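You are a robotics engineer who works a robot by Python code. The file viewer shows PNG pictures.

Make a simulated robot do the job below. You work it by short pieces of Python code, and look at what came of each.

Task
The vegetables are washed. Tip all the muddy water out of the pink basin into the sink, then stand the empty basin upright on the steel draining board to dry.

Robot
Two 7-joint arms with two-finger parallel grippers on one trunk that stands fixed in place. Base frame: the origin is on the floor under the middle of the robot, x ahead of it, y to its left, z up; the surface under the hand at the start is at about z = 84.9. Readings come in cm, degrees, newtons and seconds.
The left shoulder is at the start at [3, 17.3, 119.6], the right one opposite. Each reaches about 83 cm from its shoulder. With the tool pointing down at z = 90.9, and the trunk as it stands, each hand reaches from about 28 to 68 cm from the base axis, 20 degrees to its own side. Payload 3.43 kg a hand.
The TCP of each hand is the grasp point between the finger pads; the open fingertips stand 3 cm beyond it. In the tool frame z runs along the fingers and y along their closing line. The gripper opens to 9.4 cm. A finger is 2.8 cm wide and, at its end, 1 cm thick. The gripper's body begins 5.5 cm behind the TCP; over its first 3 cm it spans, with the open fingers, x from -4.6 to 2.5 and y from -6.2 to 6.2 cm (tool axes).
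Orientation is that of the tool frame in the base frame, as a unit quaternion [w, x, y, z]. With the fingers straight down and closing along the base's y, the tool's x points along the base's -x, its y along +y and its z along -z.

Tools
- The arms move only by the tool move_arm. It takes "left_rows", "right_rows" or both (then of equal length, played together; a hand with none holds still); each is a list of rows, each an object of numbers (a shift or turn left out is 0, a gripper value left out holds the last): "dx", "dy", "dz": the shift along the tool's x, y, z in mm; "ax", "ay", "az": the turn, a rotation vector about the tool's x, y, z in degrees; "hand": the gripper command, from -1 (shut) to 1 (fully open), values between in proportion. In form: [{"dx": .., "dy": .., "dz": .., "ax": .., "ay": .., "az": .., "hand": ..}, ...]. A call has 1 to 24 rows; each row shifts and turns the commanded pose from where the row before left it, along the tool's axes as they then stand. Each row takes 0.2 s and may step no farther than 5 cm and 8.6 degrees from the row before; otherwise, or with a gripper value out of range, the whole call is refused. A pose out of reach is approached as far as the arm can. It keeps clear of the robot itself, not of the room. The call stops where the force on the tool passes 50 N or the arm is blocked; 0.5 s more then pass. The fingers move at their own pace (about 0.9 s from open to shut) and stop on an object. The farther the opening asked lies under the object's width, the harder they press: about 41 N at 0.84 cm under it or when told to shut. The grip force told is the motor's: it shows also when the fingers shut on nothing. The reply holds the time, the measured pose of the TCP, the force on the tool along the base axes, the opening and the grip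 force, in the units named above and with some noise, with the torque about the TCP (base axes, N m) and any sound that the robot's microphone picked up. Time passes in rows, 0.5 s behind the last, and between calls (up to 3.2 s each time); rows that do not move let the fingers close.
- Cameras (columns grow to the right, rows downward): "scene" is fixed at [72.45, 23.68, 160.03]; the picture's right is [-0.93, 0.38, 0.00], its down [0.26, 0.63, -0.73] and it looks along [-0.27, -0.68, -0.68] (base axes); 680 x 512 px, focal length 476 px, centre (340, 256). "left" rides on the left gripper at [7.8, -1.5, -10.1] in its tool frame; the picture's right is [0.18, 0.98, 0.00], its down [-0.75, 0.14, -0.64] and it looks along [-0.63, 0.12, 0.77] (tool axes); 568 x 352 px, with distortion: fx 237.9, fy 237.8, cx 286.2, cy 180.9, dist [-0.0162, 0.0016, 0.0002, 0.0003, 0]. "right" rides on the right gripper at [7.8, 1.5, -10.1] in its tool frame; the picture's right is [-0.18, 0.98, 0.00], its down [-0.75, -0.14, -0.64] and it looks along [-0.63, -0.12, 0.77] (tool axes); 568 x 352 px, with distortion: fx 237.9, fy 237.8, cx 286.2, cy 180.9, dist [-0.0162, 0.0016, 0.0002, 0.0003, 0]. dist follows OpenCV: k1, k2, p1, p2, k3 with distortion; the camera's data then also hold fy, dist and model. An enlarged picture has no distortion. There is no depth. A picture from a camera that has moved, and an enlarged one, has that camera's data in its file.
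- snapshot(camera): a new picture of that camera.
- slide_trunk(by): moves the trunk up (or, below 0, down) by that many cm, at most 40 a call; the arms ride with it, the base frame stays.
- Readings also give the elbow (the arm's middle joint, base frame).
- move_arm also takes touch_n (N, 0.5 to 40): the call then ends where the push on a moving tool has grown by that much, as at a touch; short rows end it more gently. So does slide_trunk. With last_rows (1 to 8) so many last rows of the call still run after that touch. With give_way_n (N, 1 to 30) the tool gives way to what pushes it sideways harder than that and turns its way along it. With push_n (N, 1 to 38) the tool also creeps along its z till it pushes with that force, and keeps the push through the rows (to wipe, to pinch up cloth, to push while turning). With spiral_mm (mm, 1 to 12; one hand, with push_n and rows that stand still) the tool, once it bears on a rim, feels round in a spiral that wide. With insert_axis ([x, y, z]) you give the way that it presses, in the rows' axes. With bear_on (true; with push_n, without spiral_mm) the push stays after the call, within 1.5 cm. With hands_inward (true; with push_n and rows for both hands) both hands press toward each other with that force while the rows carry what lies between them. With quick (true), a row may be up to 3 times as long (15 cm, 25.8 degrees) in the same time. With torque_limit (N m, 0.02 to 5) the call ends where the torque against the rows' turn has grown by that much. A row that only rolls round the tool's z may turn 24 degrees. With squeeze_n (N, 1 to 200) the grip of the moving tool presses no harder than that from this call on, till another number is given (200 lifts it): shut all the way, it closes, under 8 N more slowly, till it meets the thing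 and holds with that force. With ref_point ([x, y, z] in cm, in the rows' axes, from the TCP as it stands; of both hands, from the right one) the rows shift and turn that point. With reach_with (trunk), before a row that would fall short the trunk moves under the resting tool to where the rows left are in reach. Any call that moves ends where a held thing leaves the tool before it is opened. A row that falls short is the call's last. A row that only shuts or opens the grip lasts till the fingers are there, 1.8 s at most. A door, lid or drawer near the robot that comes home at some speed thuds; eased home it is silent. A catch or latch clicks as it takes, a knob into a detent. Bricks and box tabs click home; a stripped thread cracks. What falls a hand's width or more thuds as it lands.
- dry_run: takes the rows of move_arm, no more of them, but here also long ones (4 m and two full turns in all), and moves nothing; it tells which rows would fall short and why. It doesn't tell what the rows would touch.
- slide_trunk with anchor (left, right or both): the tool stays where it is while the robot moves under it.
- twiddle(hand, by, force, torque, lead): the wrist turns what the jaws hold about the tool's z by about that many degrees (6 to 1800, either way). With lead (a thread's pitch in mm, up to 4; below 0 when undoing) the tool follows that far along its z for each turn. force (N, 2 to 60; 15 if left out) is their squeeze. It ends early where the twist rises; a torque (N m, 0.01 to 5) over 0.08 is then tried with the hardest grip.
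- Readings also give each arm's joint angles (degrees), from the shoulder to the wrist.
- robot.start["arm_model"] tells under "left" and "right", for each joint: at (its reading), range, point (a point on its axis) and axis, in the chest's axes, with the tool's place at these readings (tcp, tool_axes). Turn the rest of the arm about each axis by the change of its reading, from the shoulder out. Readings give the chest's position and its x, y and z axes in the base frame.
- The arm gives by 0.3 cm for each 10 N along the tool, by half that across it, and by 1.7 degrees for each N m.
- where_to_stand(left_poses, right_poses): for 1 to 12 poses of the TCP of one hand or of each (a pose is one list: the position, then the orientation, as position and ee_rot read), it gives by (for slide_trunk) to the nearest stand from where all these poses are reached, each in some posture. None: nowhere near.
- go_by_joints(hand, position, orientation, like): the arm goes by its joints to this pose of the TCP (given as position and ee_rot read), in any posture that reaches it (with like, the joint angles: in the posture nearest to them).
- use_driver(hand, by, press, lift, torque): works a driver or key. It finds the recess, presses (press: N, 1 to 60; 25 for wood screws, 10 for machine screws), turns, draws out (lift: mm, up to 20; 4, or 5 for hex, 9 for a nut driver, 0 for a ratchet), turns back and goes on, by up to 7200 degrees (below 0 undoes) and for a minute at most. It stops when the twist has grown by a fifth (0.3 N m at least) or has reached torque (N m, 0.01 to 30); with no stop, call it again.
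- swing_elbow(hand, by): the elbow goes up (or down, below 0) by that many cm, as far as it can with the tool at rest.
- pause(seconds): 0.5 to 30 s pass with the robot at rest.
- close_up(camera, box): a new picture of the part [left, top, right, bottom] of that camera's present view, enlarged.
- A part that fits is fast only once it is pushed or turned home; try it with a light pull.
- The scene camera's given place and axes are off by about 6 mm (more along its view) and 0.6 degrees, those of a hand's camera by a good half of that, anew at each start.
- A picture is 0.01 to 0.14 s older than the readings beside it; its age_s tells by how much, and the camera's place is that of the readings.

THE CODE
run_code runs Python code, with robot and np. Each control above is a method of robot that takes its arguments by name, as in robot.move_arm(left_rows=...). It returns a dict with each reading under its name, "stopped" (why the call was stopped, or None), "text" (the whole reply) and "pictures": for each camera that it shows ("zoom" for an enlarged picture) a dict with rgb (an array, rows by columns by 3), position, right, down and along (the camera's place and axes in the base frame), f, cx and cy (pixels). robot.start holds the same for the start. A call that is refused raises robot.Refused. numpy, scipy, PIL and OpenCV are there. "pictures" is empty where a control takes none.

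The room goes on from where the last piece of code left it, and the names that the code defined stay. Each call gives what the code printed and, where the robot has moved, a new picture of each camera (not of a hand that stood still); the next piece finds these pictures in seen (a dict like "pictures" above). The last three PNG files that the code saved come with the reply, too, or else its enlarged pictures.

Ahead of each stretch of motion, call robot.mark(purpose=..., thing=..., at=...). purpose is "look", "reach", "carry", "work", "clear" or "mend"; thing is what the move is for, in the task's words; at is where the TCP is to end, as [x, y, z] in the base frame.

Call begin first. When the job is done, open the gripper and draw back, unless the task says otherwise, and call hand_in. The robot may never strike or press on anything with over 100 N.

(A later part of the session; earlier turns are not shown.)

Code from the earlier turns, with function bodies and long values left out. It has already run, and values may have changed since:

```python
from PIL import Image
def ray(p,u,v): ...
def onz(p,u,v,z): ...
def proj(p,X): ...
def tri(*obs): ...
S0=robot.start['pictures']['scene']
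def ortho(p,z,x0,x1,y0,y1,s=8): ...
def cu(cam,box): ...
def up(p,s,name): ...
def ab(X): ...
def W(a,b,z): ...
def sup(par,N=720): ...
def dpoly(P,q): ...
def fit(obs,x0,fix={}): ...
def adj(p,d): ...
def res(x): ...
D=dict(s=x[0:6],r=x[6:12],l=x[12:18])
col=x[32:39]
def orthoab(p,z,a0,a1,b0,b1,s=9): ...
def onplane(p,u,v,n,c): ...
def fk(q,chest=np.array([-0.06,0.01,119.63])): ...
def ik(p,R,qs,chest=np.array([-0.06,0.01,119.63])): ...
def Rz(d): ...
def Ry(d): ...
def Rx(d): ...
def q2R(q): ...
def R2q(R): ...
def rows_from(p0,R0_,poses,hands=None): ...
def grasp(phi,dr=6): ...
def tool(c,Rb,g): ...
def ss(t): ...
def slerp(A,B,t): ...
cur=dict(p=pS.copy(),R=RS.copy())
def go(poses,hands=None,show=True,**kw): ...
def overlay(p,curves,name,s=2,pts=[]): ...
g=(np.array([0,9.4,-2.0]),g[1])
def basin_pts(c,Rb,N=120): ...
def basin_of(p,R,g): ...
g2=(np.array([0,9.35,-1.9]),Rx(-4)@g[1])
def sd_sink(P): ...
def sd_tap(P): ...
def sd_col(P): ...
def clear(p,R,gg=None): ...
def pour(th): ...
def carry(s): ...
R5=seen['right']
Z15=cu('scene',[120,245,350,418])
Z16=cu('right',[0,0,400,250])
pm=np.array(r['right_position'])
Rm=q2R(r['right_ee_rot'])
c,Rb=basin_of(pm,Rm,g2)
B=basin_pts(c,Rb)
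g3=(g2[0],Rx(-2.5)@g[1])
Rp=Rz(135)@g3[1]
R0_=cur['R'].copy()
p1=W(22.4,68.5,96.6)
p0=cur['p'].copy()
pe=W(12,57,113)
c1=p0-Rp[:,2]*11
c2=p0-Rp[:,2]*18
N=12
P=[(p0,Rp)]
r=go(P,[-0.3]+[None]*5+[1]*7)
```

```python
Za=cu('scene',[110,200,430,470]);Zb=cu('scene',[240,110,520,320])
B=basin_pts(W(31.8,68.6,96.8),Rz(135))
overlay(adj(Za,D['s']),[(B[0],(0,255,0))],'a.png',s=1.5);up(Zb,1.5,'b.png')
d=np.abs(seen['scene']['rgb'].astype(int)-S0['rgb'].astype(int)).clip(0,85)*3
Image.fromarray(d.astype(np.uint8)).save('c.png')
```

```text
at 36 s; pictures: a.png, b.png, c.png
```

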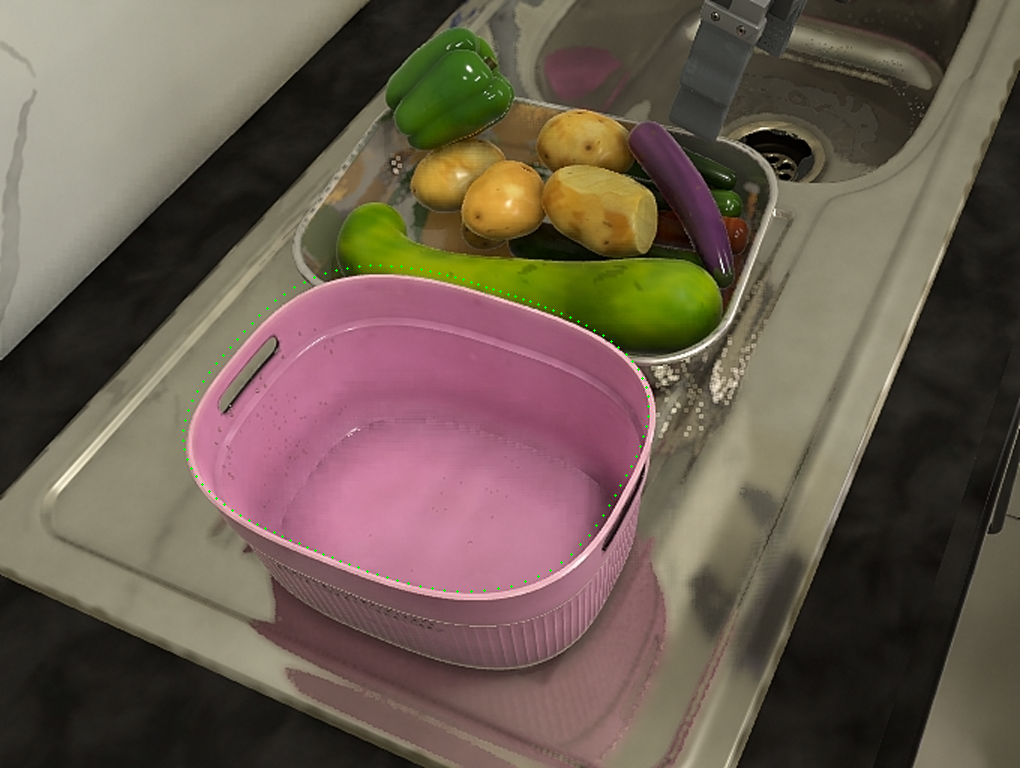

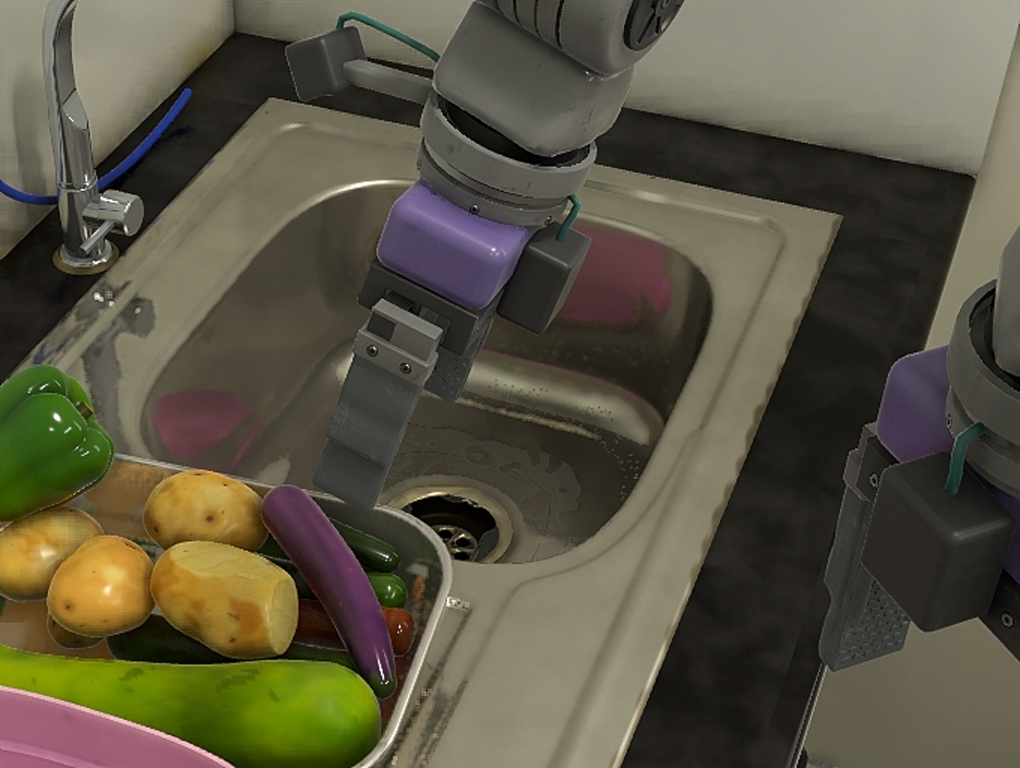

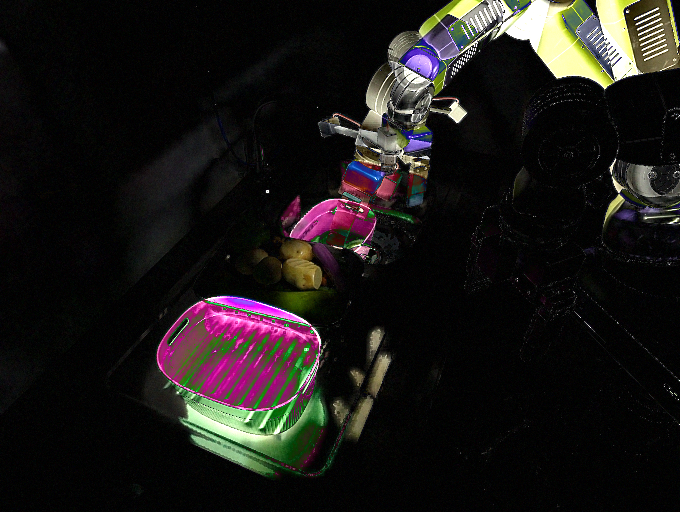

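Request:
hand_in()

```text
Handed in.
```

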